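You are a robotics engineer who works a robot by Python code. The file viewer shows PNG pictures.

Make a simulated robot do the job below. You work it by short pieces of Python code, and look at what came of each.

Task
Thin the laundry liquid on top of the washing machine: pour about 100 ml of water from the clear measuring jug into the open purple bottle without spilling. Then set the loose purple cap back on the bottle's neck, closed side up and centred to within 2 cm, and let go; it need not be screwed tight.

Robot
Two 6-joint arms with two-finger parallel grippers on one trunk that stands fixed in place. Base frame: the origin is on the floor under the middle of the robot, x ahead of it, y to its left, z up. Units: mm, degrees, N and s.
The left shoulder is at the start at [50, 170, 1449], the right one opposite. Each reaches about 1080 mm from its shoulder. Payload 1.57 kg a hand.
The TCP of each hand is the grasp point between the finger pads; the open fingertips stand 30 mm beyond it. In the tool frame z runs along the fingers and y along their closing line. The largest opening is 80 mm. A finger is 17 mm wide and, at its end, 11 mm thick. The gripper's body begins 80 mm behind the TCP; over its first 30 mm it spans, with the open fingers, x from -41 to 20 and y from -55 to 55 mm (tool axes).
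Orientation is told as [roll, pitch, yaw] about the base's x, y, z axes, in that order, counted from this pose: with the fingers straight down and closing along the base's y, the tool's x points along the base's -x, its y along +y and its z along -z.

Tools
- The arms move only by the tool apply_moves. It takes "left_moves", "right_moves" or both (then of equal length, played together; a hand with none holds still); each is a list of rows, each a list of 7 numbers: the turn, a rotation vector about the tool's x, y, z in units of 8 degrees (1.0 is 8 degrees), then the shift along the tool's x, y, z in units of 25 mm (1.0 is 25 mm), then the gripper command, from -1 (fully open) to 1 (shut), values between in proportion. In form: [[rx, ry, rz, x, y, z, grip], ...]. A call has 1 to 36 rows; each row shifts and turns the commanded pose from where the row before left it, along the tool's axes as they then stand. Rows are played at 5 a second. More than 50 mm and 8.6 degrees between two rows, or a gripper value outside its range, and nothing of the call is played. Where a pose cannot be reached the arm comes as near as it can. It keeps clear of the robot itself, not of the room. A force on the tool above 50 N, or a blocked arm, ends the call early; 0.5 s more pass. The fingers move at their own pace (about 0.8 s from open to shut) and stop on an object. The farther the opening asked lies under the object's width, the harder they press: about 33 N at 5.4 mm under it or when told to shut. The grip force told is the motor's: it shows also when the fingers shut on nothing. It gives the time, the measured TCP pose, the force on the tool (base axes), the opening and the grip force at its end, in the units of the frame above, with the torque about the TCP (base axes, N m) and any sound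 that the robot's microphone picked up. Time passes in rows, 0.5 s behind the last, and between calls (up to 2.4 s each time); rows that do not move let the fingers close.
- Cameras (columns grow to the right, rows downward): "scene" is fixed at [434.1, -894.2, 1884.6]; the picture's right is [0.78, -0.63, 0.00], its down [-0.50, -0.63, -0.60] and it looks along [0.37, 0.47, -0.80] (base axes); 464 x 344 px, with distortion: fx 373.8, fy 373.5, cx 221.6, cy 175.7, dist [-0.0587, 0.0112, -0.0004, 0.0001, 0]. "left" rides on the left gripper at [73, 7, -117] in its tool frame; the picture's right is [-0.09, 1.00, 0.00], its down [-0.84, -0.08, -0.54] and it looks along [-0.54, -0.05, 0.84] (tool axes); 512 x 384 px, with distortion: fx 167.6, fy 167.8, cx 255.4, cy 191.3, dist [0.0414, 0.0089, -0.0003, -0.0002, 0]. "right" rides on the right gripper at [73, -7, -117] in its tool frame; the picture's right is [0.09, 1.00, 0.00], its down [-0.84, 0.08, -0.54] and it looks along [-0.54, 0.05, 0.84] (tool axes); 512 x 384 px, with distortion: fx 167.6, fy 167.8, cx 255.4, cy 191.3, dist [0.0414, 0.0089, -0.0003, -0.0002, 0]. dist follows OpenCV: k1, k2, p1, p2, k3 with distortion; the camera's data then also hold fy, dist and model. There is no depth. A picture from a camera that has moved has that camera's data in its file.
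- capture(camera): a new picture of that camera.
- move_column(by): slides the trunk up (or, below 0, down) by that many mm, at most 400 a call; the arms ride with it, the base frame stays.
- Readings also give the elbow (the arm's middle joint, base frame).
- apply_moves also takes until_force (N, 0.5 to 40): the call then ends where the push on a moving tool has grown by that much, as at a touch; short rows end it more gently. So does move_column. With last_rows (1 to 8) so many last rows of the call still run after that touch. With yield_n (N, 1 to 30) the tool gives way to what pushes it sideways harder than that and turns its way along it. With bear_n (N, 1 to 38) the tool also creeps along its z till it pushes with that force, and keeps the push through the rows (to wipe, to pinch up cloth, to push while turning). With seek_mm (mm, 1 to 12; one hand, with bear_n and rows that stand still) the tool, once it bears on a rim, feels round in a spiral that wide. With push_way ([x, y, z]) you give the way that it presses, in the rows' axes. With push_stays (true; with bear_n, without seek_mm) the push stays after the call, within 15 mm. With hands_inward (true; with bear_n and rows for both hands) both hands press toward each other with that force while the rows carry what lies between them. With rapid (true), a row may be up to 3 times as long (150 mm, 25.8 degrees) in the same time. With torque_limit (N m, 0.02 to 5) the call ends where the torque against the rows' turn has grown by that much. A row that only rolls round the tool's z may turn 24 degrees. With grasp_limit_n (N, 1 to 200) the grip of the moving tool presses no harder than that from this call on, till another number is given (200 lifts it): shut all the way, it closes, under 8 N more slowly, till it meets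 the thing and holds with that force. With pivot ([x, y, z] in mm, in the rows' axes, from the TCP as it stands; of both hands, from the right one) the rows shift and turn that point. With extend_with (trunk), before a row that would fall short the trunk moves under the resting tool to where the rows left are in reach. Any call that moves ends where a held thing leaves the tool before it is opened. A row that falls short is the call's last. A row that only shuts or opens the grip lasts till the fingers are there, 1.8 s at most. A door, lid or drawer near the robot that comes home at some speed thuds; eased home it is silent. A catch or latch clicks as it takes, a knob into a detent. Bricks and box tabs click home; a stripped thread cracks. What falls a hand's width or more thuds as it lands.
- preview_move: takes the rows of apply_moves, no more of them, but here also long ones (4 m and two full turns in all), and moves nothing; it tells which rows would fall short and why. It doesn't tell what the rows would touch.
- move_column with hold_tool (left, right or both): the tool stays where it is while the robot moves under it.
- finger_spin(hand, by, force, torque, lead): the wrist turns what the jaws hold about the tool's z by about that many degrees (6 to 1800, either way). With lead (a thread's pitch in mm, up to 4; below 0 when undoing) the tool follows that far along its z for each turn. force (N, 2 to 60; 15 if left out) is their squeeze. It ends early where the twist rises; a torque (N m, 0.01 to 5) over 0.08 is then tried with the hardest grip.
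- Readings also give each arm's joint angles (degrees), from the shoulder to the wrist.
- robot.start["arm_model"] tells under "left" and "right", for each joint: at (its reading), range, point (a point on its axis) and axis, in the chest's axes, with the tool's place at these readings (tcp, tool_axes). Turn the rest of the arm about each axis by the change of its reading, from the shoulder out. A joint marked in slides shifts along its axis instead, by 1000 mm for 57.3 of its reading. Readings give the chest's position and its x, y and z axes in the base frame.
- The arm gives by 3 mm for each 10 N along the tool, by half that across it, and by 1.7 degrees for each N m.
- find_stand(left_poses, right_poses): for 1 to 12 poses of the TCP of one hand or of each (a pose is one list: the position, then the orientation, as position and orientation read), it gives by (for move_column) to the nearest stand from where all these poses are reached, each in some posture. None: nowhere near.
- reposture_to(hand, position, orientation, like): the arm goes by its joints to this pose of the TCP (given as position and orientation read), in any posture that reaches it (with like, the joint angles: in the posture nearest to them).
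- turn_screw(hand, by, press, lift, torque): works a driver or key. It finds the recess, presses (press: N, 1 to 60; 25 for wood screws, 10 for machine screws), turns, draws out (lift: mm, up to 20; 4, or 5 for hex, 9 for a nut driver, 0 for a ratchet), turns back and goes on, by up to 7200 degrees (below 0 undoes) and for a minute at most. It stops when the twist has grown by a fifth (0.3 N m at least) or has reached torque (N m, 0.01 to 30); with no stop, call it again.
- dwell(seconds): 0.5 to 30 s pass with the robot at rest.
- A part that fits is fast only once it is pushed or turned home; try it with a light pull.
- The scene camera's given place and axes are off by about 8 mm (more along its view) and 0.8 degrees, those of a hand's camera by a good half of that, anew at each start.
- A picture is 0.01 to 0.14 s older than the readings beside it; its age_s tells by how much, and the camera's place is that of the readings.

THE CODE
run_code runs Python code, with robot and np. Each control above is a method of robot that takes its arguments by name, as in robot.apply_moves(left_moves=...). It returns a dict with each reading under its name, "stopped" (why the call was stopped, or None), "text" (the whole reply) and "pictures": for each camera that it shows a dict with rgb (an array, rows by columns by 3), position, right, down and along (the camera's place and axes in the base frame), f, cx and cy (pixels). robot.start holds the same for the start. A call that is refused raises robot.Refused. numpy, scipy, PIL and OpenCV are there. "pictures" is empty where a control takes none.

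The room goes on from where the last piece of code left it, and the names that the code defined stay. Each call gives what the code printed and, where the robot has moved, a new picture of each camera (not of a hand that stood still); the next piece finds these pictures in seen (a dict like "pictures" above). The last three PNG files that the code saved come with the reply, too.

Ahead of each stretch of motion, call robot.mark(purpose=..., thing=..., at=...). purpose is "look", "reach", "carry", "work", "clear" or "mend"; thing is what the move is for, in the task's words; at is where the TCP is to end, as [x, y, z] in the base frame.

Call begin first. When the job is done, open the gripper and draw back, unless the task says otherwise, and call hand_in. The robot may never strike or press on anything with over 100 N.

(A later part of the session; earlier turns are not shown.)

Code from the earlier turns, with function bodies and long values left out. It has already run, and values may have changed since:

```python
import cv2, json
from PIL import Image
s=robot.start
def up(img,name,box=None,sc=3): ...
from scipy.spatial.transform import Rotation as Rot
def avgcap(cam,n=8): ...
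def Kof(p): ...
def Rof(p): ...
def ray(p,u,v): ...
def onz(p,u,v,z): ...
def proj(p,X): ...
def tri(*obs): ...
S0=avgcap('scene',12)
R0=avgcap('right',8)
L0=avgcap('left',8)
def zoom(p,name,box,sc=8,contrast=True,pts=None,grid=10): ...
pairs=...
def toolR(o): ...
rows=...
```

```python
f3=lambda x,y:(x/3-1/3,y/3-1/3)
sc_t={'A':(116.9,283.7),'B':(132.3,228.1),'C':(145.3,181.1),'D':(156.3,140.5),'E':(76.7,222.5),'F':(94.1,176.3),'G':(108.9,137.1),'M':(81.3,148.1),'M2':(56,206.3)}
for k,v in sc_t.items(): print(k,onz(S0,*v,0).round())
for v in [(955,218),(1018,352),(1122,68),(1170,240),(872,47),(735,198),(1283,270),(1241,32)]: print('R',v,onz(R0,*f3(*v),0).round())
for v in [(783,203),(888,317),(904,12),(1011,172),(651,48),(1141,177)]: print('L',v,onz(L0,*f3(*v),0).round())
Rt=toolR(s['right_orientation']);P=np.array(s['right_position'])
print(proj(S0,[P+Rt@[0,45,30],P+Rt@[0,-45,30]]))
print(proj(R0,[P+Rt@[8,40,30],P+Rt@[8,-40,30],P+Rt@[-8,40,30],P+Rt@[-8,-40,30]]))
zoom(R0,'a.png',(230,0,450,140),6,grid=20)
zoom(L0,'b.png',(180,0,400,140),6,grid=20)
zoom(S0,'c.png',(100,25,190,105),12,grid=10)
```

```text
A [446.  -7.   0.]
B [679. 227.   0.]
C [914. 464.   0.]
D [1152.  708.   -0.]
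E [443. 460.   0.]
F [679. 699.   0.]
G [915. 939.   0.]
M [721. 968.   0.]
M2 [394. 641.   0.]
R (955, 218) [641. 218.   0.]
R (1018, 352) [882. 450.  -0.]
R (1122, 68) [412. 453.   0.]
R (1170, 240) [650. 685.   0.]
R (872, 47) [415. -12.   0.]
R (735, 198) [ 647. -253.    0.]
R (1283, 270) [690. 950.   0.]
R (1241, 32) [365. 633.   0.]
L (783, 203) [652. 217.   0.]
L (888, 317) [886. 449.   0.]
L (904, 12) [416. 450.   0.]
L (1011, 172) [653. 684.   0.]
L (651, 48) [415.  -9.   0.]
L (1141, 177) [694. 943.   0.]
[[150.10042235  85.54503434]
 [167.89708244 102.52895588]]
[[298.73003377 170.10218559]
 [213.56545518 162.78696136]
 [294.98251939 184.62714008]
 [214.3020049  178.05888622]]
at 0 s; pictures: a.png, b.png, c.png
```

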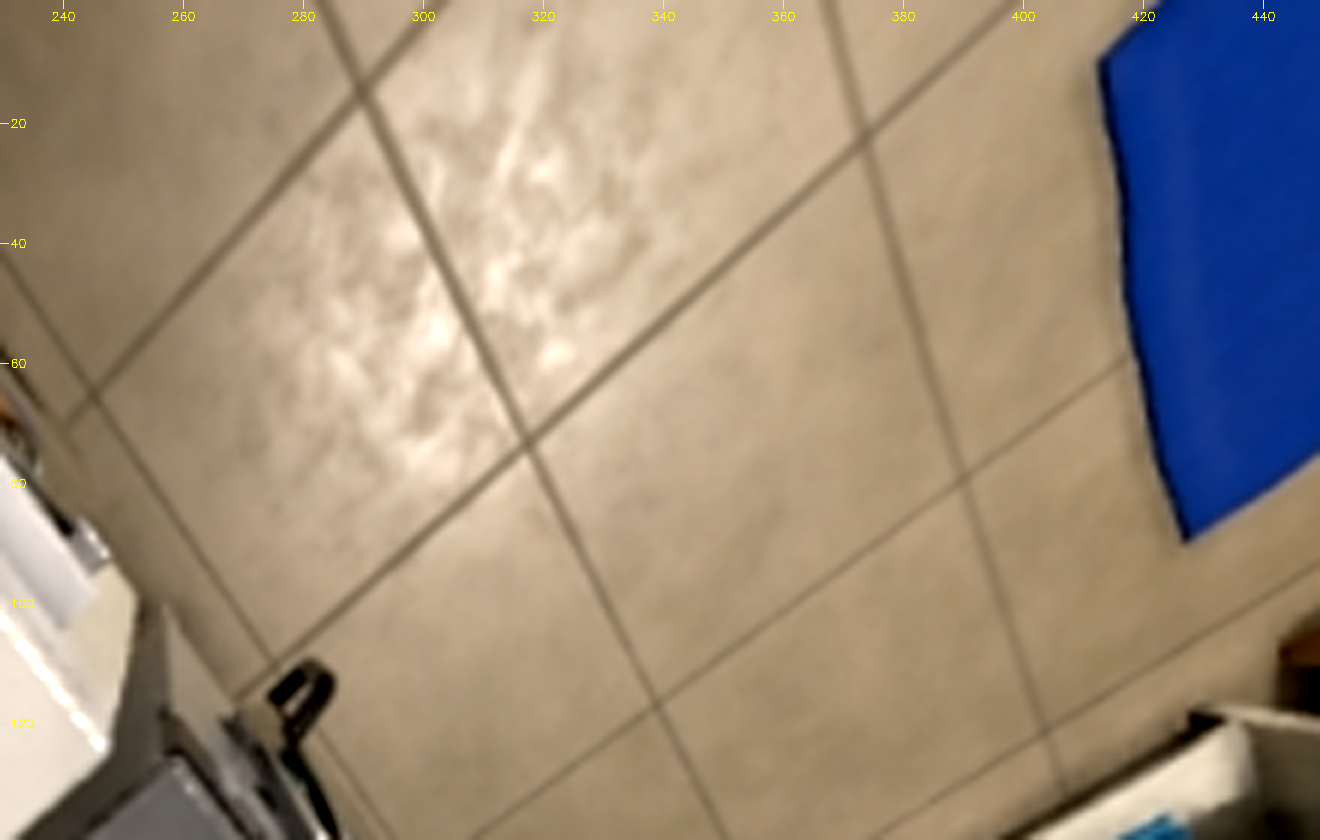

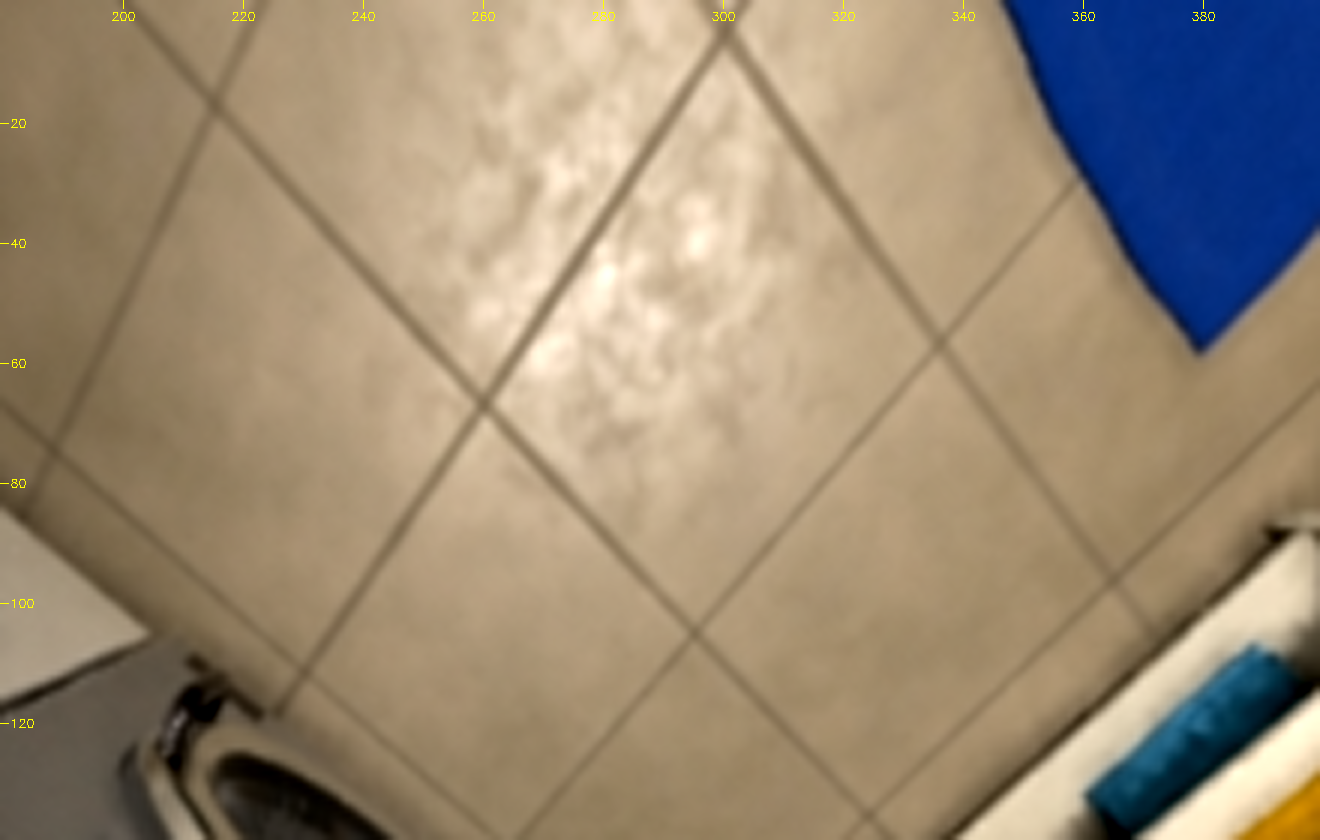

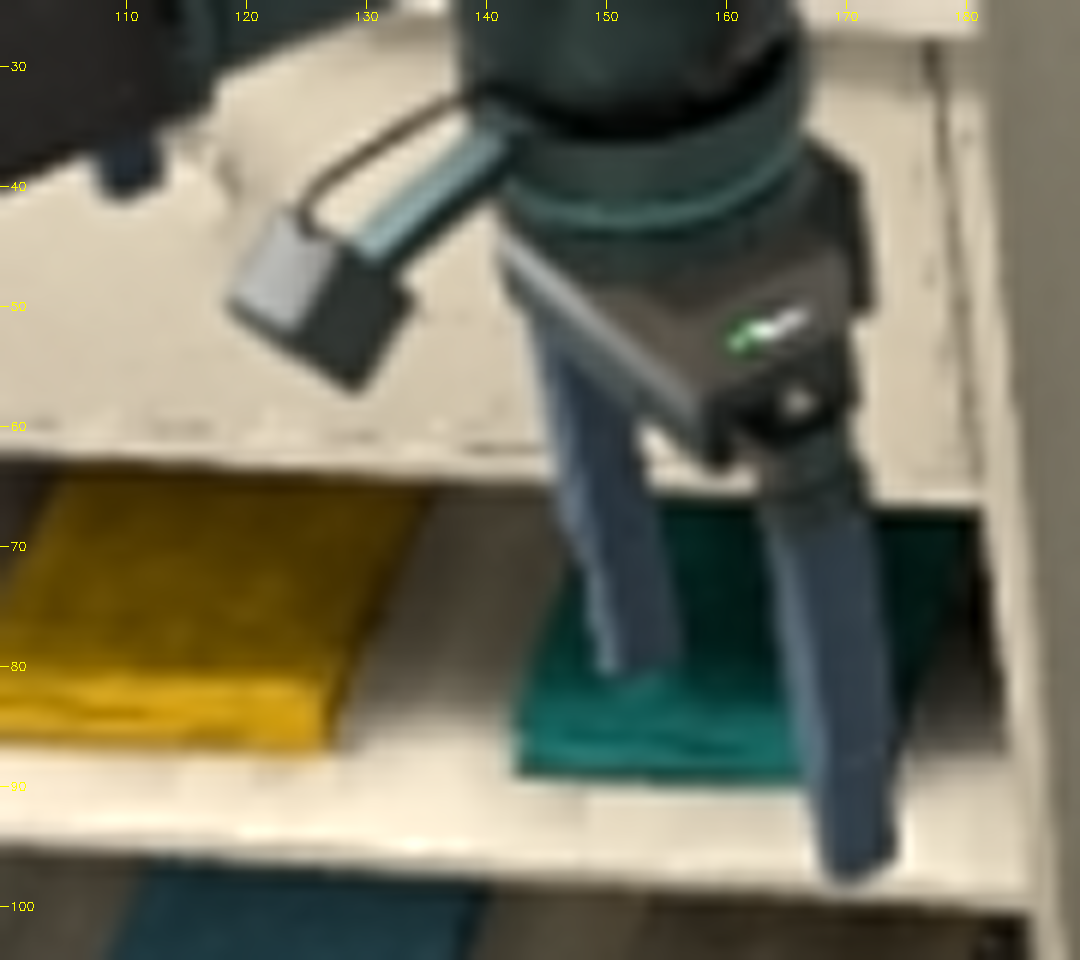

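```python
from scipy.optimize import least_squares
def zp(box,sc): return lambda X,Y:(box[0]+X/sc-.5,box[1]+Y/sc-.5)
S0['cam']='scene';R0['cam']='right';L0['cam']='left'
zr=zp((230,0),6);zl=zp((180,0),6)
grid_obs=[(S0,(0,0),sc_t['A']),(S0,(1,0),sc_t['B']),(S0,(2,0),sc_t['C']),(S0,(3,0),sc_t['D']),(S0,(1,1),sc_t['E']),(S0,(2,1),sc_t['F']),(S0,(3,1),sc_t['G']),(S0,(1,2),(23.3,217.0)),(S0,(3,2),(63.0,133.7)),
(R0,(0,0),zr(363,93)),(R0,(1,0),zr(528,444)),(R0,(2,0),zr(657,707)),(R0,(1,1),zr(865,141)),(R0,(2,1),zr(964,481)),(R0,(3,1),zr(1045,735)),(R0,(0,-1),zr(95,397)),(R0,(1,-1),zr(273,662)),
(L0,(0,0),zl(216,104)),(L0,(1,0),zl(484,407)),(L0,(2,0),zl(695,634)),(L0,(3,0),zl(871,817)),(L0,(1,1),zl(726,33)),(L0,(2,1),zl(940,344)),(L0,(3,1),zl(1113,582)),(L0,(0,-1),zl(55,449)),(L0,(1,-1),zl(305,672))]
pt_obs={k:[(S0,a),(R0,b)] for k,(a,b) in pairs.items() if k not in('s6','s7','neck')}
pt_obs['s3'].append((L0,f3(66,311))); pt_obs['s5'].append((L0,f3(227,606))); pt_obs['corner'].append((L0,f3(400,408)))
pt_obs['corner2']=[(R0,f3(420,657)),(L0,f3(250,717))]
ontop=set(pt_obs)
pt_obs['bask']=[(S0,(203.2,112.3)),(R0,f3(765,568)),(L0,f3(368,598))]
known=[(S0,P+Rt@[0,45,29],(152.6,79.6),1.0),(S0,P+Rt@[0,-45,29],(170.8,96.8),1.0)]
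CAL={'scene':np.zeros(6),'right':np.zeros(6),'left':np.zeros(6)}
def cor(p,cal=None):
    c=(cal or CAL)[p['cam']]; q=dict(p); R=Rof(p)
    q['position']=np.array(p['position'])+R@c[:3]; R2=R@Rot.from_rotvec(np.radians(c[3:])).as_matrix()
    q['right'],q['down'],q['along']=R2.T; return q
def BA(extra=None,x_extra=[]):
    names=list(pt_obs)
    X0=[tri(*[(cor(p),*uv) for p,uv in pt_obs[k]])[0] for k in names]
    x0=np.r_[CAL['scene'],CAL['right'],CAL['left'],415,-10,45,330,860,np.ravel(X0),x_extra]
    n=23+3*len(names)
    def res(x,verbose=False):
        cal={'scene':x[:6],'right':x[6:12],'left':x[12:18]}; r=[]
        cache={}
        def C(p):
            if id(p) not in cache: cache[id(p)]=cor(p,cal)
            return cache[id(p)]
        r+=list(x[:3]/[5,5,9])+list(x[3:6]/0.5)+list(x[6:9]/3)+list(x[9:12]/.3)+list(x[12:15]/3)+list(x[15:18]/.3)
        a=np.radians(x[20]);e1=np.array([np.cos(a),np.sin(a),0])*x[21];e2=np.array([-np.sin(a),np.cos(a),0])*x[21]
        for p,(i,j),uv in grid_obs:
            e=proj(C(p),np.r_[x[18:20],0]+i*e1+j*e2)[0]-uv; r+=list(e/0.4)
            if verbose and np.abs(e).max()>.6: print('grid',p['cam'],i,j,e.round(1))
        for i,k in enumerate(names):
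            X=x[23+3*i:26+3*i]
            es=[proj(C(p),X)[0]-uv for p,uv in pt_obs[k]]
            for e in es: r+=list(e/0.6)
            if k in ontop: r.append((X[2]-x[22])/0.7)
            if verbose: print(k,X.round(1),np.round(es,1).tolist())
        for p,X,uv,sg in known:
            e=proj(C(p),X)[0]-uv; r+=list(e/sg)
            if verbose: print('known',e.round(1))
        if extra: r+=list(extra(x[n:],C,x[22],verbose))
        return np.array(r)
    sol=least_squares(res,x0,loss='soft_l1',f_scale=2); x=sol.x; res(x,True)
    CAL.update({'scene':x[:6],'right':x[6:12],'left':x[12:18]}); print({k:v.round(2) for k,v in CAL.items()},x[18:23].round(1))
    return x[22],x[n:]
ZT,_=BA()
print(tri((cor(S0),241.4,159.7),(cor(R0),65,156.5)))
```

```text
grid right 1 -1 [0.5 1. ]
s1 [ 703.4 -596.3  849.1] [[-0.2, 0.1], [-0.0, 0.1]]
s2 [ 725.1 -558.   849.1] [[-0.2, 0.1], [-0.1, 0.1]]
s3 [ 735.6 -401.5  849.3] [[-0.1, 0.2], [-0.2, 0.3], [0.2, -0.3]]
s4 [ 799.8 -361.6  849.1] [[0.1, 0.1], [0.1, -0.0]]
s5 [1029.4 -482.   849.3] [[-0.0, 0.3], [-0.3, -0.0], [0.5, -0.1]]
corner [ 824.9 -188.1  848.8] [[0.0, -0.2], [1.0, -0.1], [-1.1, 0.5]]
corner2 [1210.5 -575.1  849. ] [[0.4, -0.1], [-0.4, 0.4]]
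bask [ 930.8 -160.1 1013.5] [[-0.5, 0.0], [-0.4, 0.1], [0.2, 0.1]]
known [ 0.5 -0.3]
known [ 0.3 -0.6]
{'scene': array([-6.82,  5.49, -0.4 , -0.64, -0.18,  0.26]), 'right': array([ 0.38,  3.92,  3.35, -0.01, -0.06, -0.45]), 'left': array([-0.63,  4.31, -2.39,  0.05, -0.02, -0.25])} [418.3 -22.8  45.1 329.8 849.1]
(array([ 850.86757777, -441.80084445, 1100.91843144]), [1.2, 1.2])
at 0 s; pictures: none, as the robot has not moved
```

```python
def circ_fit(obs,z0,fixz=False):
    def res(x):
        z=z0 if fixz else x[3]
        return np.concatenate([[np.linalg.norm(onz(p,u,v,z)[:2]-x[:2])-x[2] for u,v in pts] for p,pts in obs])
    c=np.mean([onz(obs[0][0],u,v,z0) for u,v in obs[0][1]],0)
    sol=least_squares(res,[c[0],c[1],30,z0]); return sol.x.round(1),np.sqrt(np.mean(sol.fun**2)).round(2)
zs=zp((200,145),12); zr=zp((0,60),8); zj=zp((262,222),12)
neckS=[zs(*a) for a in [(385,185),(420,120),(500,90),(580,113),(622,185),(590,245),(505,275),(425,250)]]
neckR=[zr(*a) for a in [(323,700),(350,653),(420,637),(520,662),(620,725),(685,800),(704,855),(680,898),(610,913),(510,890),(410,828),(345,755)]]
print('neck',circ_fit([(cor(S0),neckS),(cor(R0),neckR)],1100))
watS=[zj(*a) for a in [(365,442),(430,397),(520,383),(610,402),(690,458),(740,540),(755,610),(730,690),(670,760),(570,787),(470,760),(380,690),(332,610)]]
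watR=[zr(*a) for a in [(5,202),(100,242),(200,312),(290,402),(340,480),(345,535),(310,575),(240,586),(160,572),(80,540),(5,494)]]
print('water',circ_fit([(cor(S0),watS),(cor(R0),watR)],900))
baseS=[zj(*a) for a in [(302,600),(310,680),(370,755),(450,810),(540,838),(620,825),(690,770)]]
print('base?',circ_fit([(cor(S0),baseS)],850,True))
baseR=[zr(*a) for a in [(200,222),(280,262),(360,335),(420,410),(450,460)]]
print('baseR',[onz(cor(R0),*a,850).round() for a in baseR])
rimS=[zj(*a) for a in [(358,340),(380,260),(440,190),(520,150),(620,142),(720,168),(800,222),(375,455),(430,540),(520,610),(620,642),(720,645),(820,600),(890,510)]]
for z in (970,990,1000,1010,1020,1030): print('rim',circ_fit([(cor(S0),rimS)],z,True), onz(cor(S0),*zj(945,365),z).round(),onz(cor(S0),*zj(160,455),z-15).round())
zoom(S0,'a.png',(200,272,245,317),20)
```

```text
neck (array([ 851.6, -441.6,   25.8, 1101.3]), np.float64(0.62))
water (array([ 856.1, -729.2,   49.7,  884.2]), np.float64(0.76))
base? (array([ 859.8, -728.2,   52.4,  850. ]), np.float64(0.94))
baseR [array([ 810., -712.,  850.]), array([ 817., -698.,  850.]), array([ 834., -688.,  850.]), array([ 853., -684.,  850.]), array([ 867., -683.,  850.])]
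rim (array([ 867. , -725.2,   59.8,  970. ]), np.float64(0.35)) [ 925. -766.  970.] [ 782. -668.  955.]
rim (array([ 857.3, -728.9,   58.5,  990. ]), np.float64(0.34)) [ 914. -769.  990.] [ 774. -673.  975.]
rim (array([ 852.5, -730.8,   57.8, 1000. ]), np.float64(0.34)) [ 908. -770. 1000.] [ 770. -675.  985.]
rim (array([ 847.6, -732.6,   57.2, 1010. ]), np.float64(0.33)) [ 903. -772. 1010.] [ 766. -678.  995.]
rim (array([ 842.8, -734.4,   56.5, 1020. ]), np.float64(0.33)) [ 897. -773. 1020.] [ 763. -680. 1005.]
rim (array([ 837.9, -736.3,   55.9, 1030. ]), np.float64(0.33)) [ 892. -774. 1030.] [ 759. -683. 1015.]
at 0 s; pictures: a.png
```

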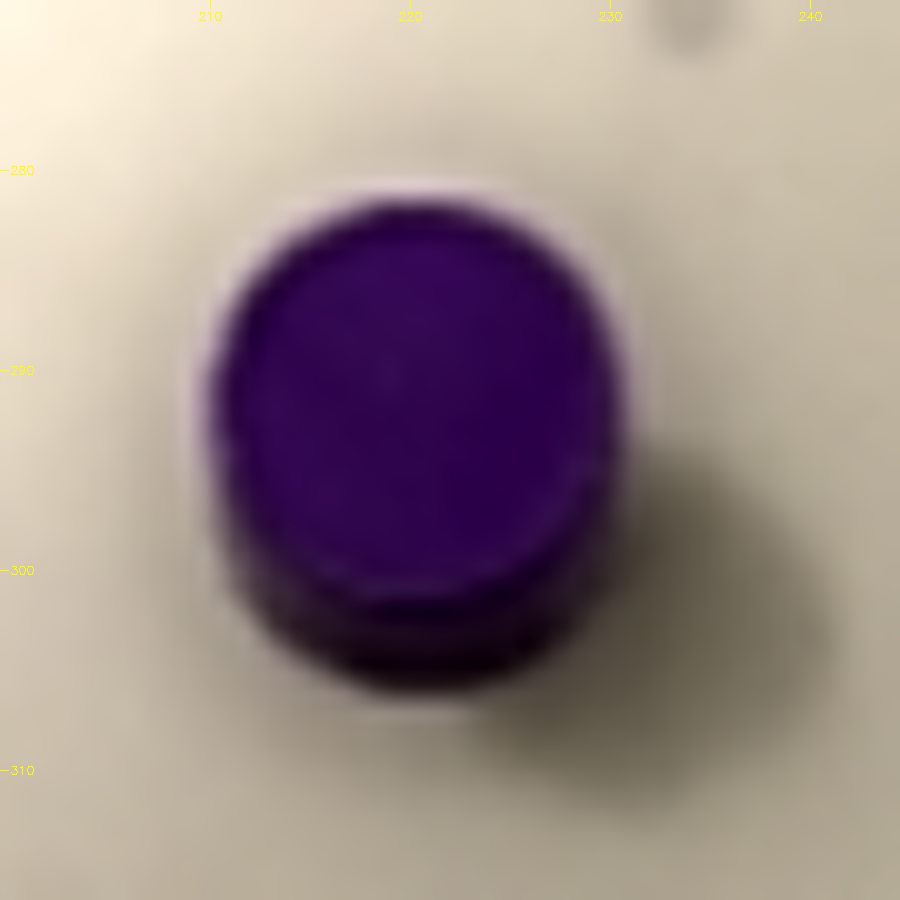

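```python
zc=zp((200,272),20)
capT=[zc(*a) for a in [(212,400),(250,280),(330,218),(420,197),(520,225),(590,295),(624,400)]]
capT2=[zc(*a) for a in [(410,603),(530,565),(300,565)]]
capB=[zc(*a) for a in [(250,610),(320,670),(420,697),(520,670),(580,615)]]
print('capB',circ_fit([(cor(S0),capB)],850,True))
for z in (880,890,895,900): print('capT',circ_fit([(cor(S0),capT+capT2)],z,True))
JC=np.array([857,-729.]);ja=np.radians(-34.5);U=np.array([np.cos(ja),np.sin(ja),0]);V=np.array([-np.sin(ja),np.cos(ja),0])
def onplane(p,u,v,X0,n):
    o,d=ray(p,u,v); return o+d*((X0-o)@n)/(d@n)
J0=np.r_[JC,850]
def loc(X): return np.array([(X-J0)@U,(X-J0)@V,X[2]]).round(1)
for nm,a,z in [('top far',(290,385),978),('top near',(280,483),978),('far corner',(162,410),975),('near corner',(170,510),975)]:
    print(nm,loc(onz(cor(S0),*zj(*a),z)))
for a in [(135,640),(170,640),(118,590)]:
    print('handle end',[loc(onplane(cor(S0),*zj(*a),J0+V*w,V)) for w in (-10,0,10)])
for a in [(160,130),(130,95),(80,60),(5,125)]:
    print('handle end R',[loc(onplane(cor(R0),*zr(*a),J0+V*w,V)) for w in (-10,0,10)])
def oncone(p,u,v,far):
    o,d=ray(p,u,v); t=np.arange(50,1400,.2); X=o+t[:,None]*d
    e=np.linalg.norm(X[:,:2]-JC,axis=1)-(49.5+(X[:,2]-850)*9/140); i=np.where(np.diff(np.sign(e)))[0]
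    return loc(X[i[-1 if far else 0]]) if len(i) else None
for a in [(520,188),(505,245),(490,307),(470,370)]: print('markS',oncone(cor(S0),*zj(*a),True))
for a in [(353,527),(243,548),(123,572),(0,600)]: print('markR',oncone(cor(R0),*zr(*a),False))
# shelf
for uv in [(327,196),(447,203),(312,0)]:
    print(uv,[onz(cor(S0),*uv,z).round() for z in (1300,1350,1400,1450)])
for uv in [(349,203),(361,343),(151,343)]: print('washer edge',onz(cor(S0),*uv,850).round())
zoom(S0,'a.png',(300,120,464,344),5,grid=20)
```

```text
capB (array([ 629.3, -627. ,   28.1,  850. ]), np.float64(0.13))
capT (array([ 631.6, -624.2,   27.9,  880. ]), np.float64(0.2))
capT (array([ 629.6, -626.9,   27.6,  890. ]), np.float64(0.2))
capT (array([ 628.5, -628.2,   27.5,  895. ]), np.float64(0.2))
capT (array([ 627.5, -629.6,   27.4,  900. ]), np.float64(0.19))
top far [-69.9  11.7 978. ]
top near [-76.  -10.5 978. ]
far corner [-98.    9.5 975. ]
near corner [-99.9 -13.4 975. ]
handle end [array([-97.7, -10. , 890.3]), array([-93.3,  -0. , 863.5]), array([-88.8,  10. , 836.7])]
handle end [array([-89.4, -10. , 888.5]), array([-84.7,   0. , 861.7]), array([-80. ,  10. , 834.8])]
handle end [array([-105. ,  -10. ,  922.2]), array([-100.8,   -0. ,  896.3]), array([-96.5,  10. , 870.4])]
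handle end R [array([-79. , -10. , 863.5]), array([-87.7,   0. , 875.7]), array([-96.5,  10. , 888. ])]
handle end R [array([-88.3, -10. , 870. ]), array([-96.8,   0. , 882.1]), array([-105.3,   10. ,  894.1])]
handle end R [array([-96.6, -10. , 880. ]), array([-104.9,    0. ,  891.8]), array([-113.2,   10. ,  903.6])]
handle end R [array([-77.3, -10. , 893.6]), array([-86.,   0., 905.]), array([-94.8,  10. , 916.5])]
markS [ -9.2  56.6 973.3]
markS [ -8.4  55.1 947.5]
markS [ -7.   53.4 917.9]
markS [ -6.9  51.4 887.1]
markR [ -6.2  51.5 885.9]
markR [ -7.2  53.3 915.5]
markR [ -7.6  55.1 943.4]
markR [ -6.8  56.7 968.3]
(327, 196) [array([ 811., -722., 1300.]), array([ 778., -737., 1350.]), array([ 745., -752., 1400.]), array([ 712., -766., 1450.])]
(447, 203) [array([ 974., -875., 1300.]), array([ 927., -877., 1350.]), array([ 880., -878., 1400.]), array([ 833., -880., 1450.])]
(312, 0) [array([1304., -227., 1300.]), array([1229., -285., 1350.]), array([1153., -342., 1400.]), array([1078., -399., 1450.])]
washer edge [1145. -653.  850.]
washer edge [ 835. -956.  850.]
washer edge [ 411. -611.  850.]
at 0 s; pictures: a.png
```

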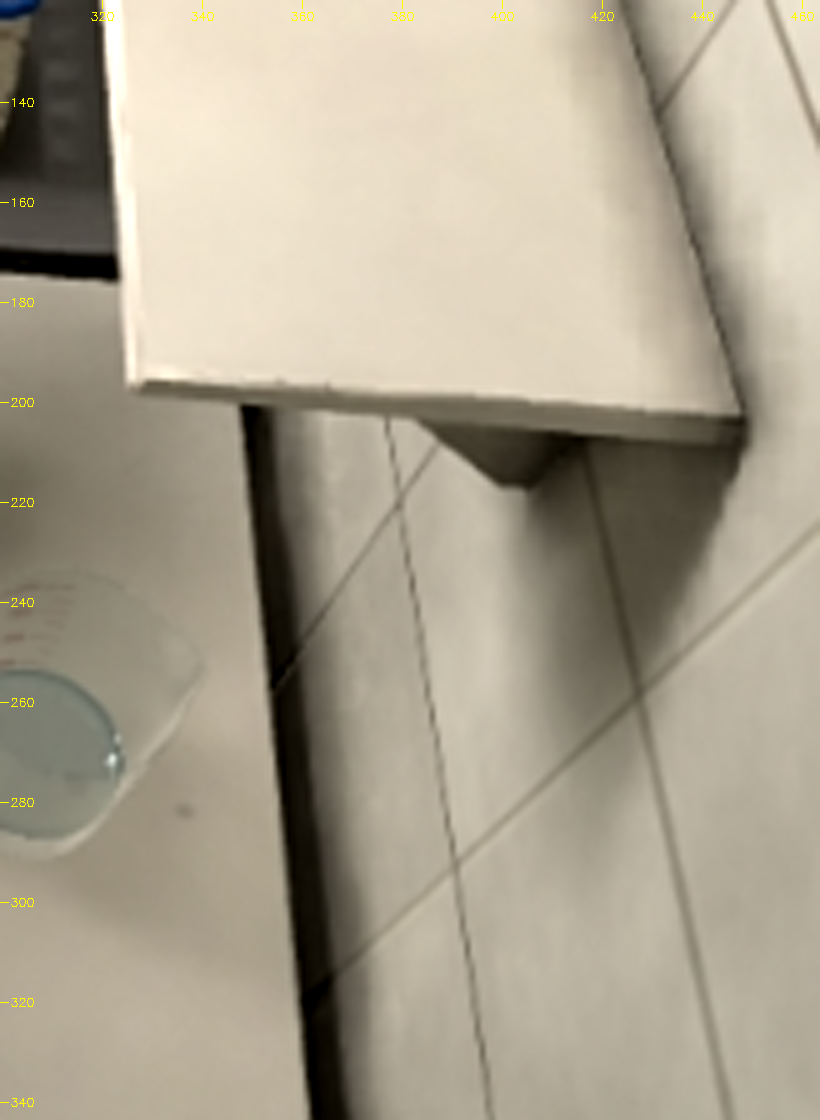

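```python
SH=np.array([50.3,-170.2]); LT=220.
st=dict(s); LOG=[]
def upd(r):
    global st
    st=r; LOG.append({k:v for k,v in r.items() if k!='pictures'})
    print('t',r['clock'],'stop',r['stopped'],'P',r['right_position'],'O',r['right_orientation'],'F',r['right_force'],'T',r['right_torque'],'w',r['right_width'],r['right_finger_force'],'J',r['right_joint angles'],'chest',r['chest position'][2])
    return r
def cur(): return np.array(st['right_position'],float),toolR(st['right_orientation'])
def Rhand(yaw,pitch):  # pitch: degrees below level
    return toolR([0,pitch-90,yaw])
def poseJ(psi,r,pitch,zw,yaw=None):
    R=Rhand(psi if yaw is None else yaw,pitch); W=np.r_[SH+r*np.array([np.cos(np.radians(psi)),np.sin(np.radians(psi))]),zw]
    return W+LT*R[:,2],R
def curJ():
    P,R=cur(); W=P-LT*R[:,2]; d=W[:2]-SH
    yaw=np.degrees(np.arctan2(-R[0,1],R[1,1])); u=np.array([np.cos(np.radians(yaw)),np.sin(np.radians(yaw)),0])
    return np.array([np.degrees(np.arctan2(d[1],d[0])),np.linalg.norm(d),np.degrees(np.arctan2(-R[2,2],R[:,2]@u)),W[2],yaw])
def torows(poses,grips,start=None):
    P,R=start or cur(); rows=[]
    grips=np.broadcast_to(grips,len(poses))
    for (P2,R2),g in zip(poses,grips):
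        rows.append([float(a) for a in np.r_[np.degrees(Rot.from_matrix(R.T@R2).as_rotvec())/8,R.T@(P2-P)/25,g]]); P,R=P2,R2
    return rows
def ease(n): t=np.arange(1,n+1)/n; return t*t*(3-2*t)
def pathJ(q1,n,q0=None):
    q0=curJ() if q0 is None else q0; q1=np.array(q1,float)
    return [poseJ(*(q0+(q1-q0)*t)) for t in ease(n)]
def chk(rows):
    a=np.array(rows); print('max step',np.linalg.norm(a[:,:3],axis=1).max()*8,np.linalg.norm(a[:,3:6],axis=1).max()*25, robot.preview_move(right_moves=rows)['text'])
def gw(w): return 1-w/40
q=curJ();print(q)
d=JC-SH;psiJ=np.degrees(np.arctan2(d[1],d[0]));rJ=np.linalg.norm(d);print(psiJ,rJ)
ps=pathJ([psiJ,rJ-265.8-55,35,q[3],psiJ],18); rows=torows(ps,-1); chk(rows); print(ps[-1][0])
print([round((p[0]+30*R[0,2]-p[1]-30*R[1,2])/2**.5) for p,R in ps])
```

```text
[ 6.15848354e-02  7.44284402e+02  9.01000000e+01  1.44829966e+03
 -0.00000000e+00]
-34.71029326754586 981.3370114287956
max step 5.40405461256425 42.42563364353014 every row is in reach
[ 741.43198537 -648.94619242 1322.11284892]
[685, 696, 713, 735, 761, 790, 820, 850, 880, 908, 932, 954, 971, 985, 995, 1002, 1006, 1007]
at 0 s; pictures: scene
```

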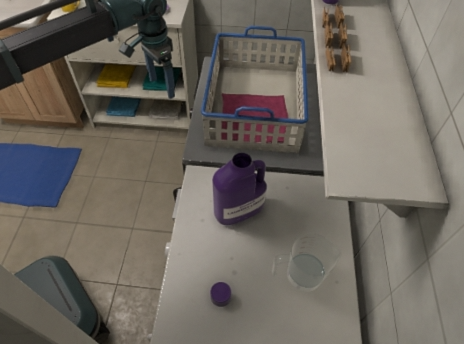

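```python
for uv in [(0,263),(98,343),(0,310),(55,343)]:
    o,d=ray(cor(S0),*uv); print(uv,(d[:2]/np.linalg.norm(d[:2])).round(3),onz(cor(S0),*uv,0).round())
o,d=ray(cor(S0),50,304); d2=d[:2]/np.linalg.norm(d[:2])
line=[np.r_[o[:2]+d2*t,0] for t in range(100,750,25)]
print(proj(cor(L0),line).round())
zoom(L0,'a.png',(0,0,260,90),5,pts=proj(cor(L0),line),grid=20)
zoom(S0,'b.png',(0,240,170,344),7,grid=20)
```

```text
(0, 263) [-0.316  0.949] [-31. 479.   0.]
(98, 343) [-0.32   0.948] [ 199. -220.    0.]
(0, 310) [-0.439  0.898] [-122.  228.   -0.]
(55, 343) [-0.439  0.898] [ 34. -93.   0.]
[[ 71.  19.]
 [ 75.  17.]
 [ 78.  14.]
 [ 82.  12.]
 [ 85.   9.]
 [ 89.   7.]
 [ 92.   4.]
 [ 96.   2.]
 [ 99.  -1.]
 [103.  -4.]
 [106.  -6.]
 [110.  -9.]
 [113. -12.]
 [117. -15.]
 [121. -18.]
 [125. -21.]
 [128. -24.]
 [132. -27.]
 [136. -30.]
 [140. -33.]
 [144. -37.]
 [148. -40.]
 [152. -44.]
 [156. -47.]
 [160. -51.]
 [164. -54.]]
at 0 s; pictures: a.png, b.png
```

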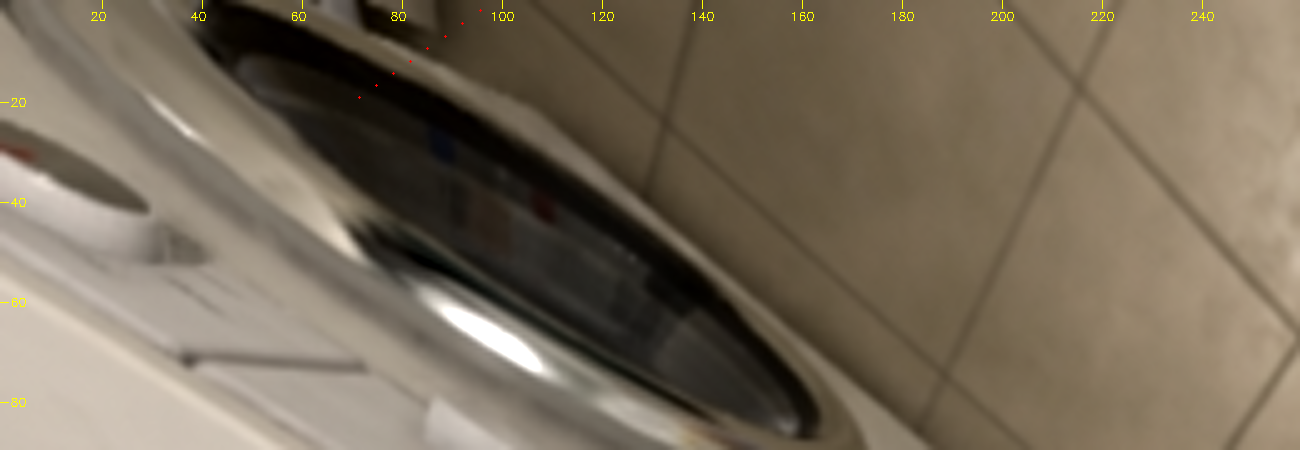

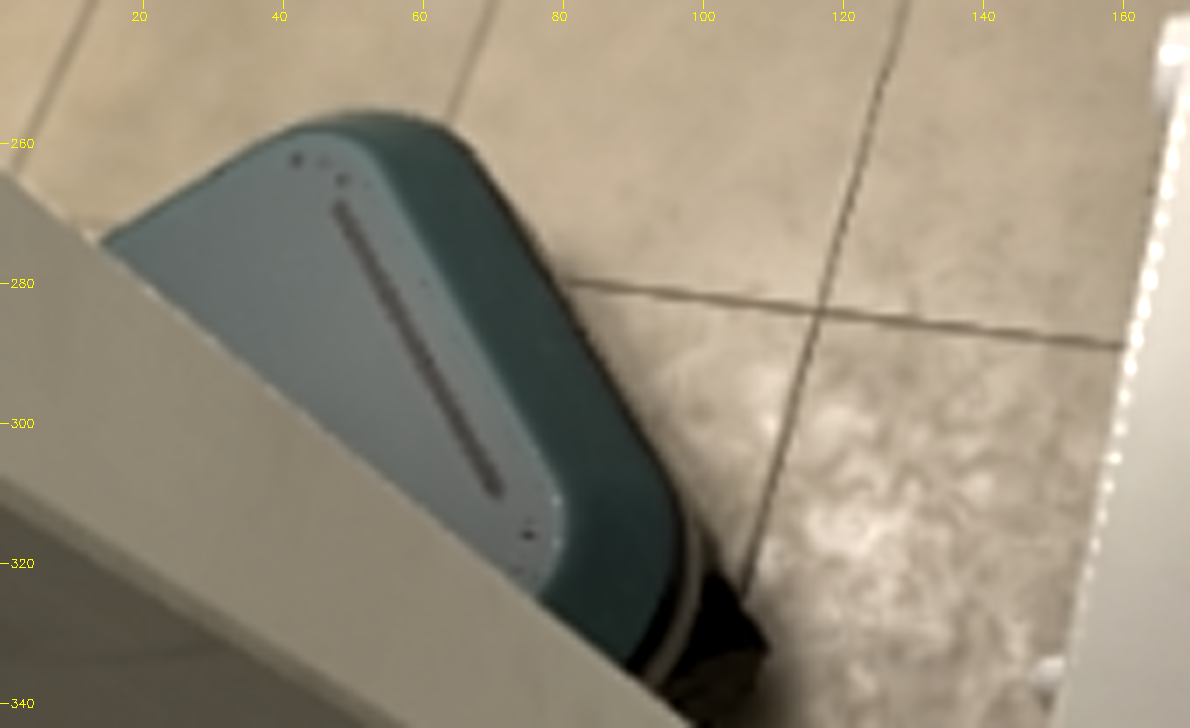

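```python
robot.mark(purpose='reach',thing='clear measuring jug',at=[787,-680,932])
r=upd(robot.apply_moves(right_moves=rows))
print(r['text']); print(curJ())
R1=avgcap('right',8);R1['cam']='right';S1=avgcap('scene',6);S1['cam']='scene';P1=cur()
zoom(R1,'a.png',(0,0,512,280),3,grid=20)
```

```text
t 4.2 stop None P [742.5, -651.9, 1321.9] O [0.0, -54.9, -34.5] F [0.1, -0.5, 0.0] T [0.01, 0.01, -0.01] w 80.1 0.2 J [34.9, 0.0, 6.4, 8.6, 0.6, -35.0, -0.7] chest 1448.0
clock: 4.2
left_position: [794.0, 169.1, 1227.5]
left_orientation: [0.0, 0.1, 0.0]
left_force: [-0.4, -0.1, 0.4]
left_torque: [-0.01, -0.05, -0.02]
left_width: 80.0
left_finger_force: 0.1
left_joint angles: [0.0, 0.0, 8.6, 11.0, 0.0, -90.0, 0.0]
left_elbow: [692.1, 170.8, 1449.0]
right_position: [742.5, -651.9, 1321.9]
right_orientation: [0.0, -54.9, -34.5]
right_force: [0.1, -0.5, 0.0]
right_torque: [0.01, 0.01, -0.01]
right_width: 80.1
right_finger_force: 0.2
right_joint angles: [34.9, 0.0, 6.4, 8.6, 0.6, -35.0, -0.7]
right_elbow: [511.6, -491.3, 1448.7]
right joints allow a turn about the tool's z of: [170.0, -170.0]
trunk travel left (down, up): [-954.0, 16.0]
chest position: [2.1, 0.3, 1448.0]
chest axes: [[1.0, 0.0, -0.0015], [0.0, 1.0, 0.0006], [0.0015, -0.0006, 1.0]]
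[ -34.92456234  663.32330514   35.1        1448.40115545  -34.5       ]
at 4 s; pictures: scene, right, a.png
```

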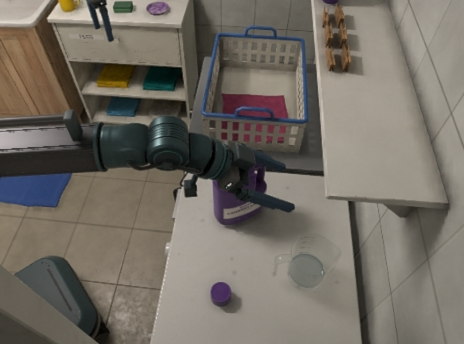

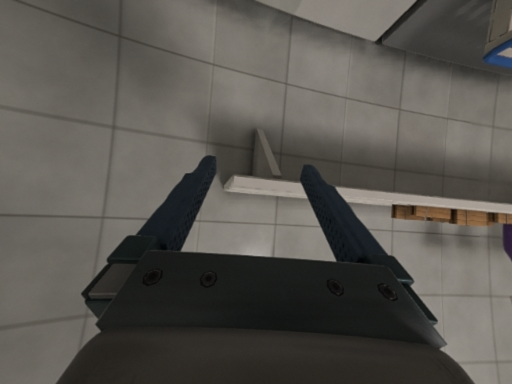

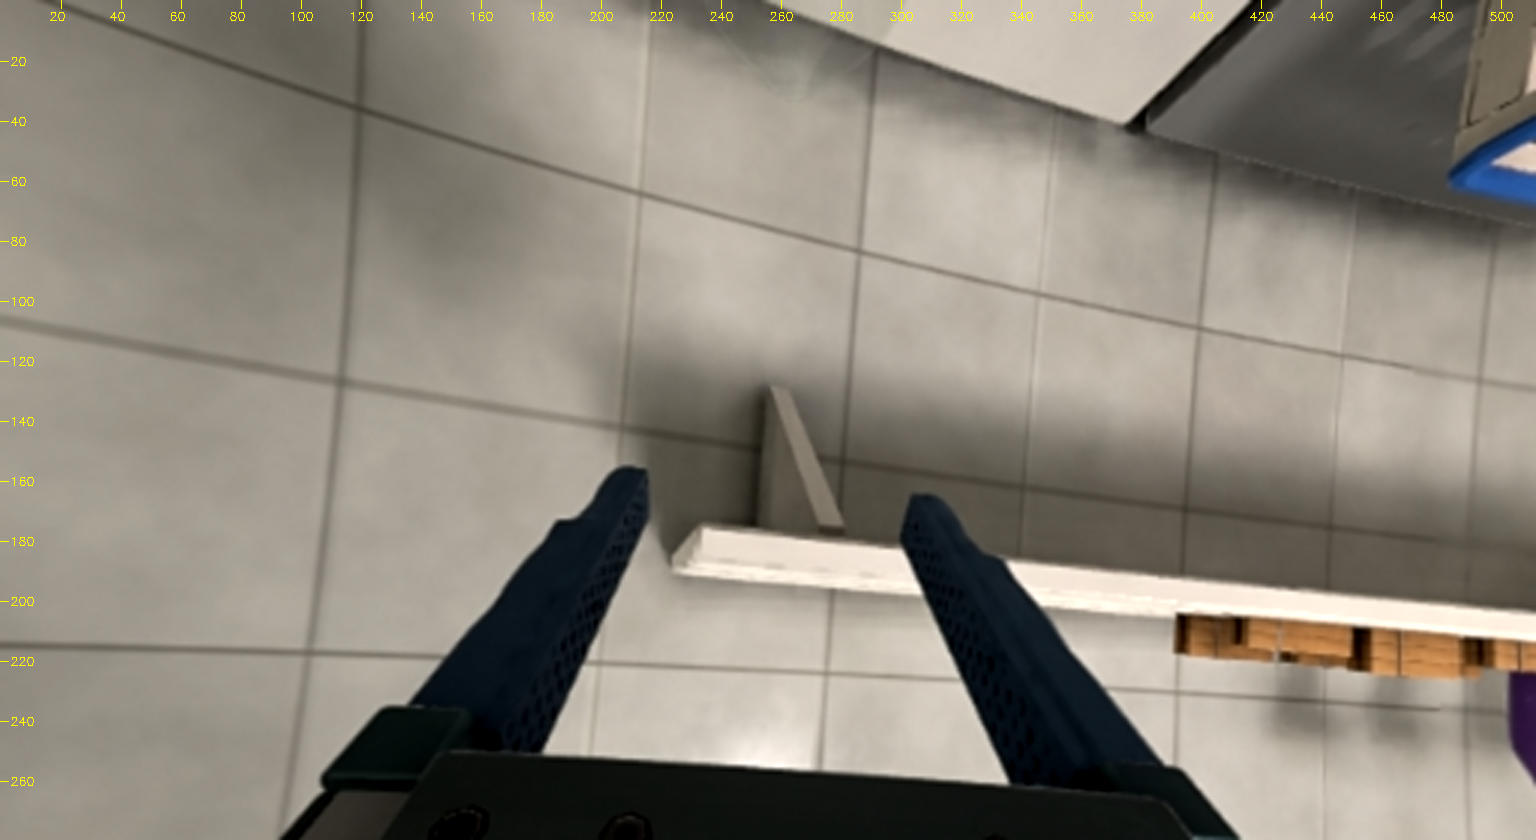

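```python
print('shelf corner',tri((cor(S1),327,195.5),(cor(R1),232,189)))
r=upd(robot.move_column(by=-388)); print(curJ())
R2=avgcap('right',12);R2['cam']='right';S2=avgcap('scene',10);S2['cam']='scene';P2=cur()
zoom(R2,'a.png',(180,100,350,270),7,grid=10)
zoom(S2,'b.png',(200,210,350,320),8,grid=10)
```

```text
shelf corner (array([ 800.84511959, -725.17141284, 1320.66806625]), [2.9, 2.9])
t 9.1 stop None P [742.3, -652.6, 933.0] O [0.0, -55.1, -34.5] F [0.2, -0.1, 0.8] T [-0.02, 0.03, 0.03] w 80.1 0.1 J [34.9, 0.0, 6.4, 8.6, 0.6, -34.9, -0.7] chest 1060.9
[ -34.98432737  663.11997001   34.9        1058.87209216  -34.5       ]
at 9 s; pictures: scene, right, left, a.png, b.png
```

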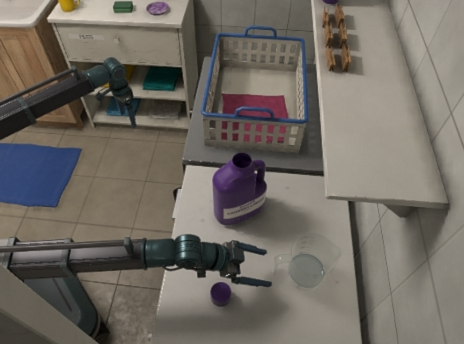

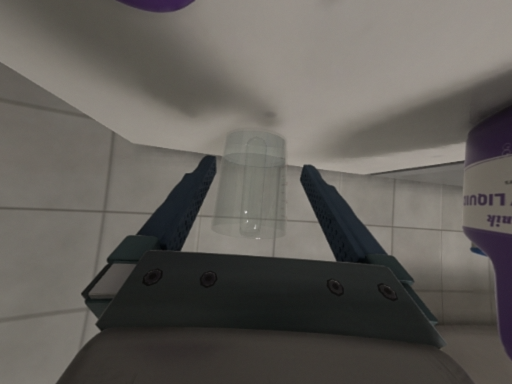

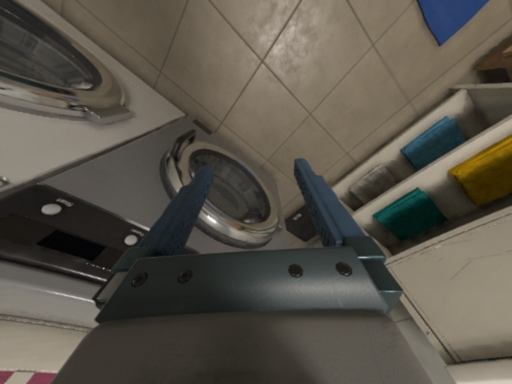

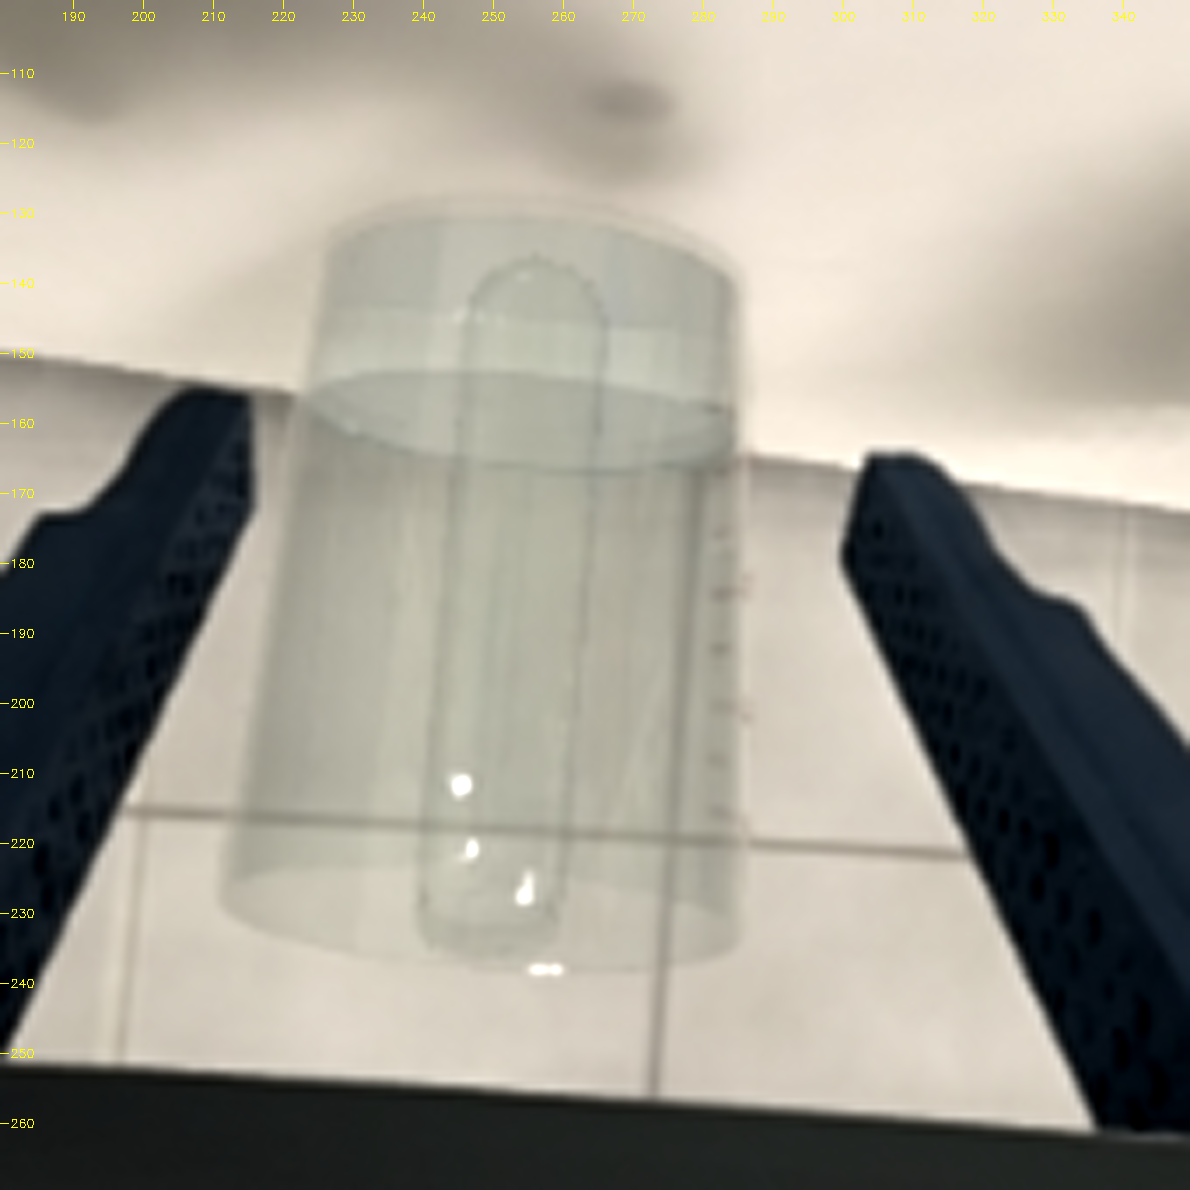

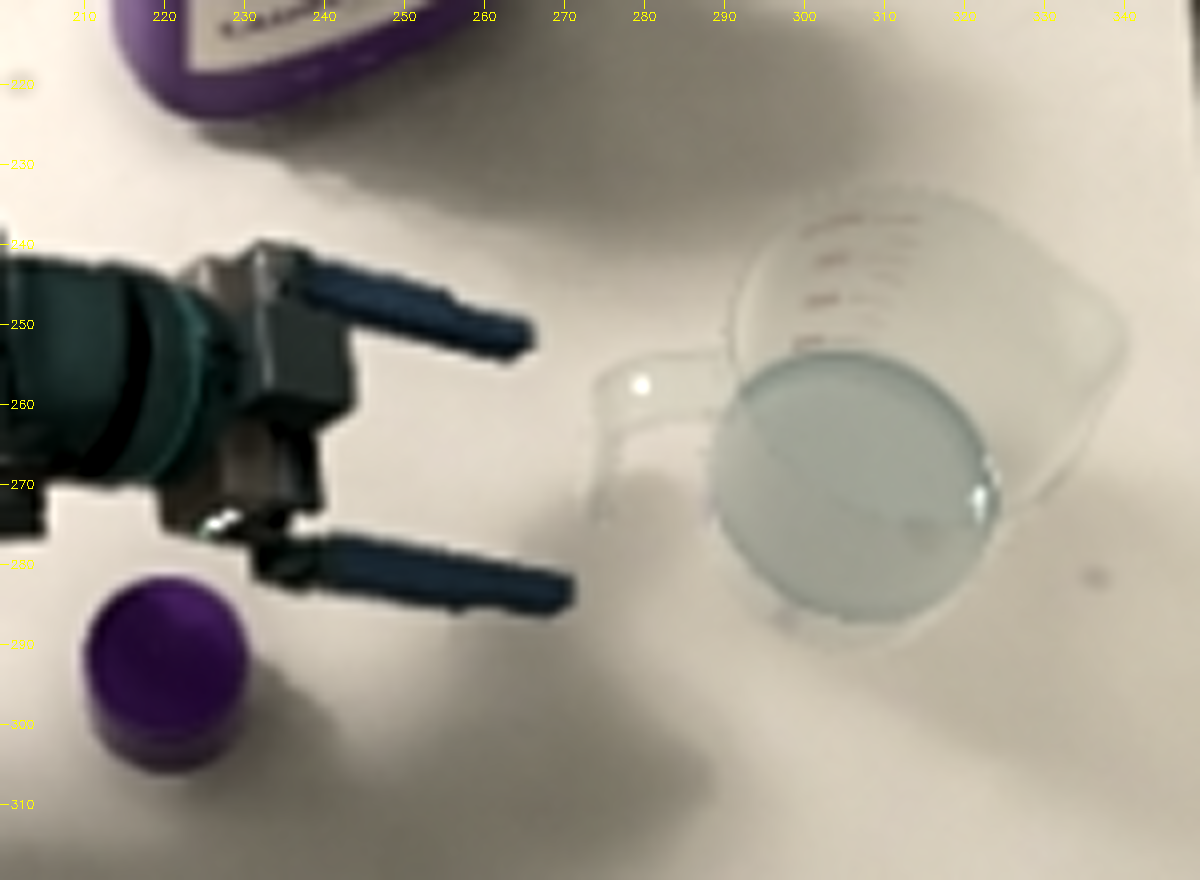

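```python
z2=zp((180,100),7); zs2=zp((200,210),8)
watR2=[z2(*a) for a in [(305,402),(340,382),(420,371),(520,372),(620,385),(700,404),(737,432),(700,462),(620,473),(520,469),(420,452),(345,428)]]
rimR2=[z2(*a) for a in [(220,898),(260,930),(340,952),(420,963),(600,970),(680,962),(740,938),(700,905),(620,882),(380,863),(280,870)]]
baseR2=[z2(*a) for a in [(330,228),(400,203),(490,194),(580,202),(660,225),(725,258)]]
flR2=[z2(*a) for a in [(335,252),(400,224),(490,214),(580,221),(660,242),(725,275)]]
pt_obs['corner2']+=[(R1,f3(1125,126)),(R2,(361,173.5))]
known+=[(S2,P2[0]+P2[1]@[0,45,28],zs2(517,338),1.0),(S2,P2[0]+P2[1]@[0,-45,28],zs2(557,594),1.0)]
def cres(p,pts,c,r,z,sig=0.6):
    a=np.linspace(0,2*np.pi,361); q=proj(p,np.c_[c[0]+r*np.cos(a),c[1]+r*np.sin(a),np.full(361,z)])
    out=[]
    A=q[:-1];D=q[1:]-q[:-1];L2=(D**2).sum(1)
    for pt in pts:
        t=np.clip(((pt-A)*D).sum(1)/L2,0,1); e=pt-(A+t[:,None]*D); n=np.linalg.norm(e,axis=1); i=n.argmin()
        out.append(n[i]*np.sign(D[i,0]*e[i,1]-D[i,1]*e[i,0])/sig)
    return out
def extra(y,C,zt,verbose):
    G={'neckS':cres(C(S0),neckS,y[0:2],y[2],y[3]),'neckR':cres(C(R0),neckR,y[0:2],y[2],y[3]),
     'wS':cres(C(S0),watS,y[4:6],y[6],y[7]),'wR':cres(C(R0),watR,y[4:6],y[6],y[7]),'wR2':cres(C(R2),watR2,y[4:6],y[6],y[7]),
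     'rS':cres(C(S0),rimS,y[4:6],y[8],y[9]),'rR2':cres(C(R2),rimR2,y[4:6],y[8],y[9]),'b':cres(C(R2),baseR2,y[4:6],y[10],zt),'fl':cres(C(R2),flR2,y[4:6],y[11],y[12])}
    if verbose: print({k:round(float(np.sqrt(np.mean(np.square(v))))*.6,2) for k,v in G.items()},y.round(1))
    return np.concatenate(list(G.values()))
ZT,Y=BA(extra,[851.6,-441.6,25.8,1101.3,857,-729,49.7,884,58.5,990,50,47,854])
JC=Y[4:6];J0=np.r_[JC,850]
for a in [(465,340),(607,340),(445,600),(587,600),(422,880),(563,880),(535,257),(490,957)]:
    print(a,loc(onplane(cor(R2),*z2(*a),J0-96*U,U)))
print('spout',loc(tri((cor(S2),*zs2(1130,340)),(cor(R1),*f3(793,101)))[0]))
print('TCP',loc(P2[0]))
```

```text
grid right 1 -1 [0.5 1. ]
s1 [ 703.6 -597.9  849.2] [[-0.1, -0.0], [-0.0, 0.0]]
s2 [ 725.3 -559.7  849.2] [[-0.1, -0.0], [-0.0, 0.0]]
s3 [ 735.8 -403.5  849.4] [[0.0, 0.2], [-0.2, 0.1], [0.3, -0.3]]
s4 [ 800.1 -363.7  849.3] [[0.2, 0.1], [0.2, -0.1]]
s5 [1029.6 -484.5  849.5] [[0.1, 0.3], [-0.3, -0.0], [0.6, -0.2]]
corner [ 825.4 -190.2  848.9] [[0.1, -0.2], [1.2, -0.2], [-1.2, 0.6]]
corner2 [1213.3 -580.9  848.7] [[-0.1, 0.3], [-0.5, 0.6], [-0.6, -0.4], [1.1, 0.9]]
bask [ 931.3 -162.5 1013.5] [[-0.3, 0.1], [-0.2, 0.1], [0.1, 0.1]]
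known [ 0.2 -0.6]
known [ 0.1 -1. ]
known [0.4 1.2]
known [0.2 0.5]
{'neckS': 0.26, 'neckR': 0.24, 'wS': 0.33, 'wR': 0.22, 'wR2': 0.35, 'rS': 0.3, 'rR2': 0.28, 'b': 0.37, 'fl': 0.19} [ 851.  -443.7   25.7 1101.6  855.3 -731.4   49.8  883.7   58.6  994.7
   48.7   47.5  852.7]
{'scene': array([-8.15,  7.57, -1.83, -0.6 , -0.06,  0.29]), 'right': array([-2.47,  3.66,  3.6 , -0.09, -0.07, -0.37]), 'left': array([-1.45,  4.47, -2.69, -0.05, -0.09, -0.21])} [420.4 -24.4  45.  329.8 849.3]
(465, 340) [-96.  -12.3 892.2]
(607, 340) [-96.    9.3 890.1]
(445, 600) [-96.  -12.  931.8]
(587, 600) [-96.    9.5 930. ]
(422, 880) [-96.  -11.8 973.8]
(563, 880) [-96.    9.3 972.3]
(535, 257) [-96.   -2.7 878.5]
(490, 957) [-9.600e+01 -7.000e-01  9.844e+02]
spout [7.140e+01 7.000e-01 9.925e+02]
TCP [-137.8    1.   933. ]
at 9 s; pictures: none, as the robot has not moved
```

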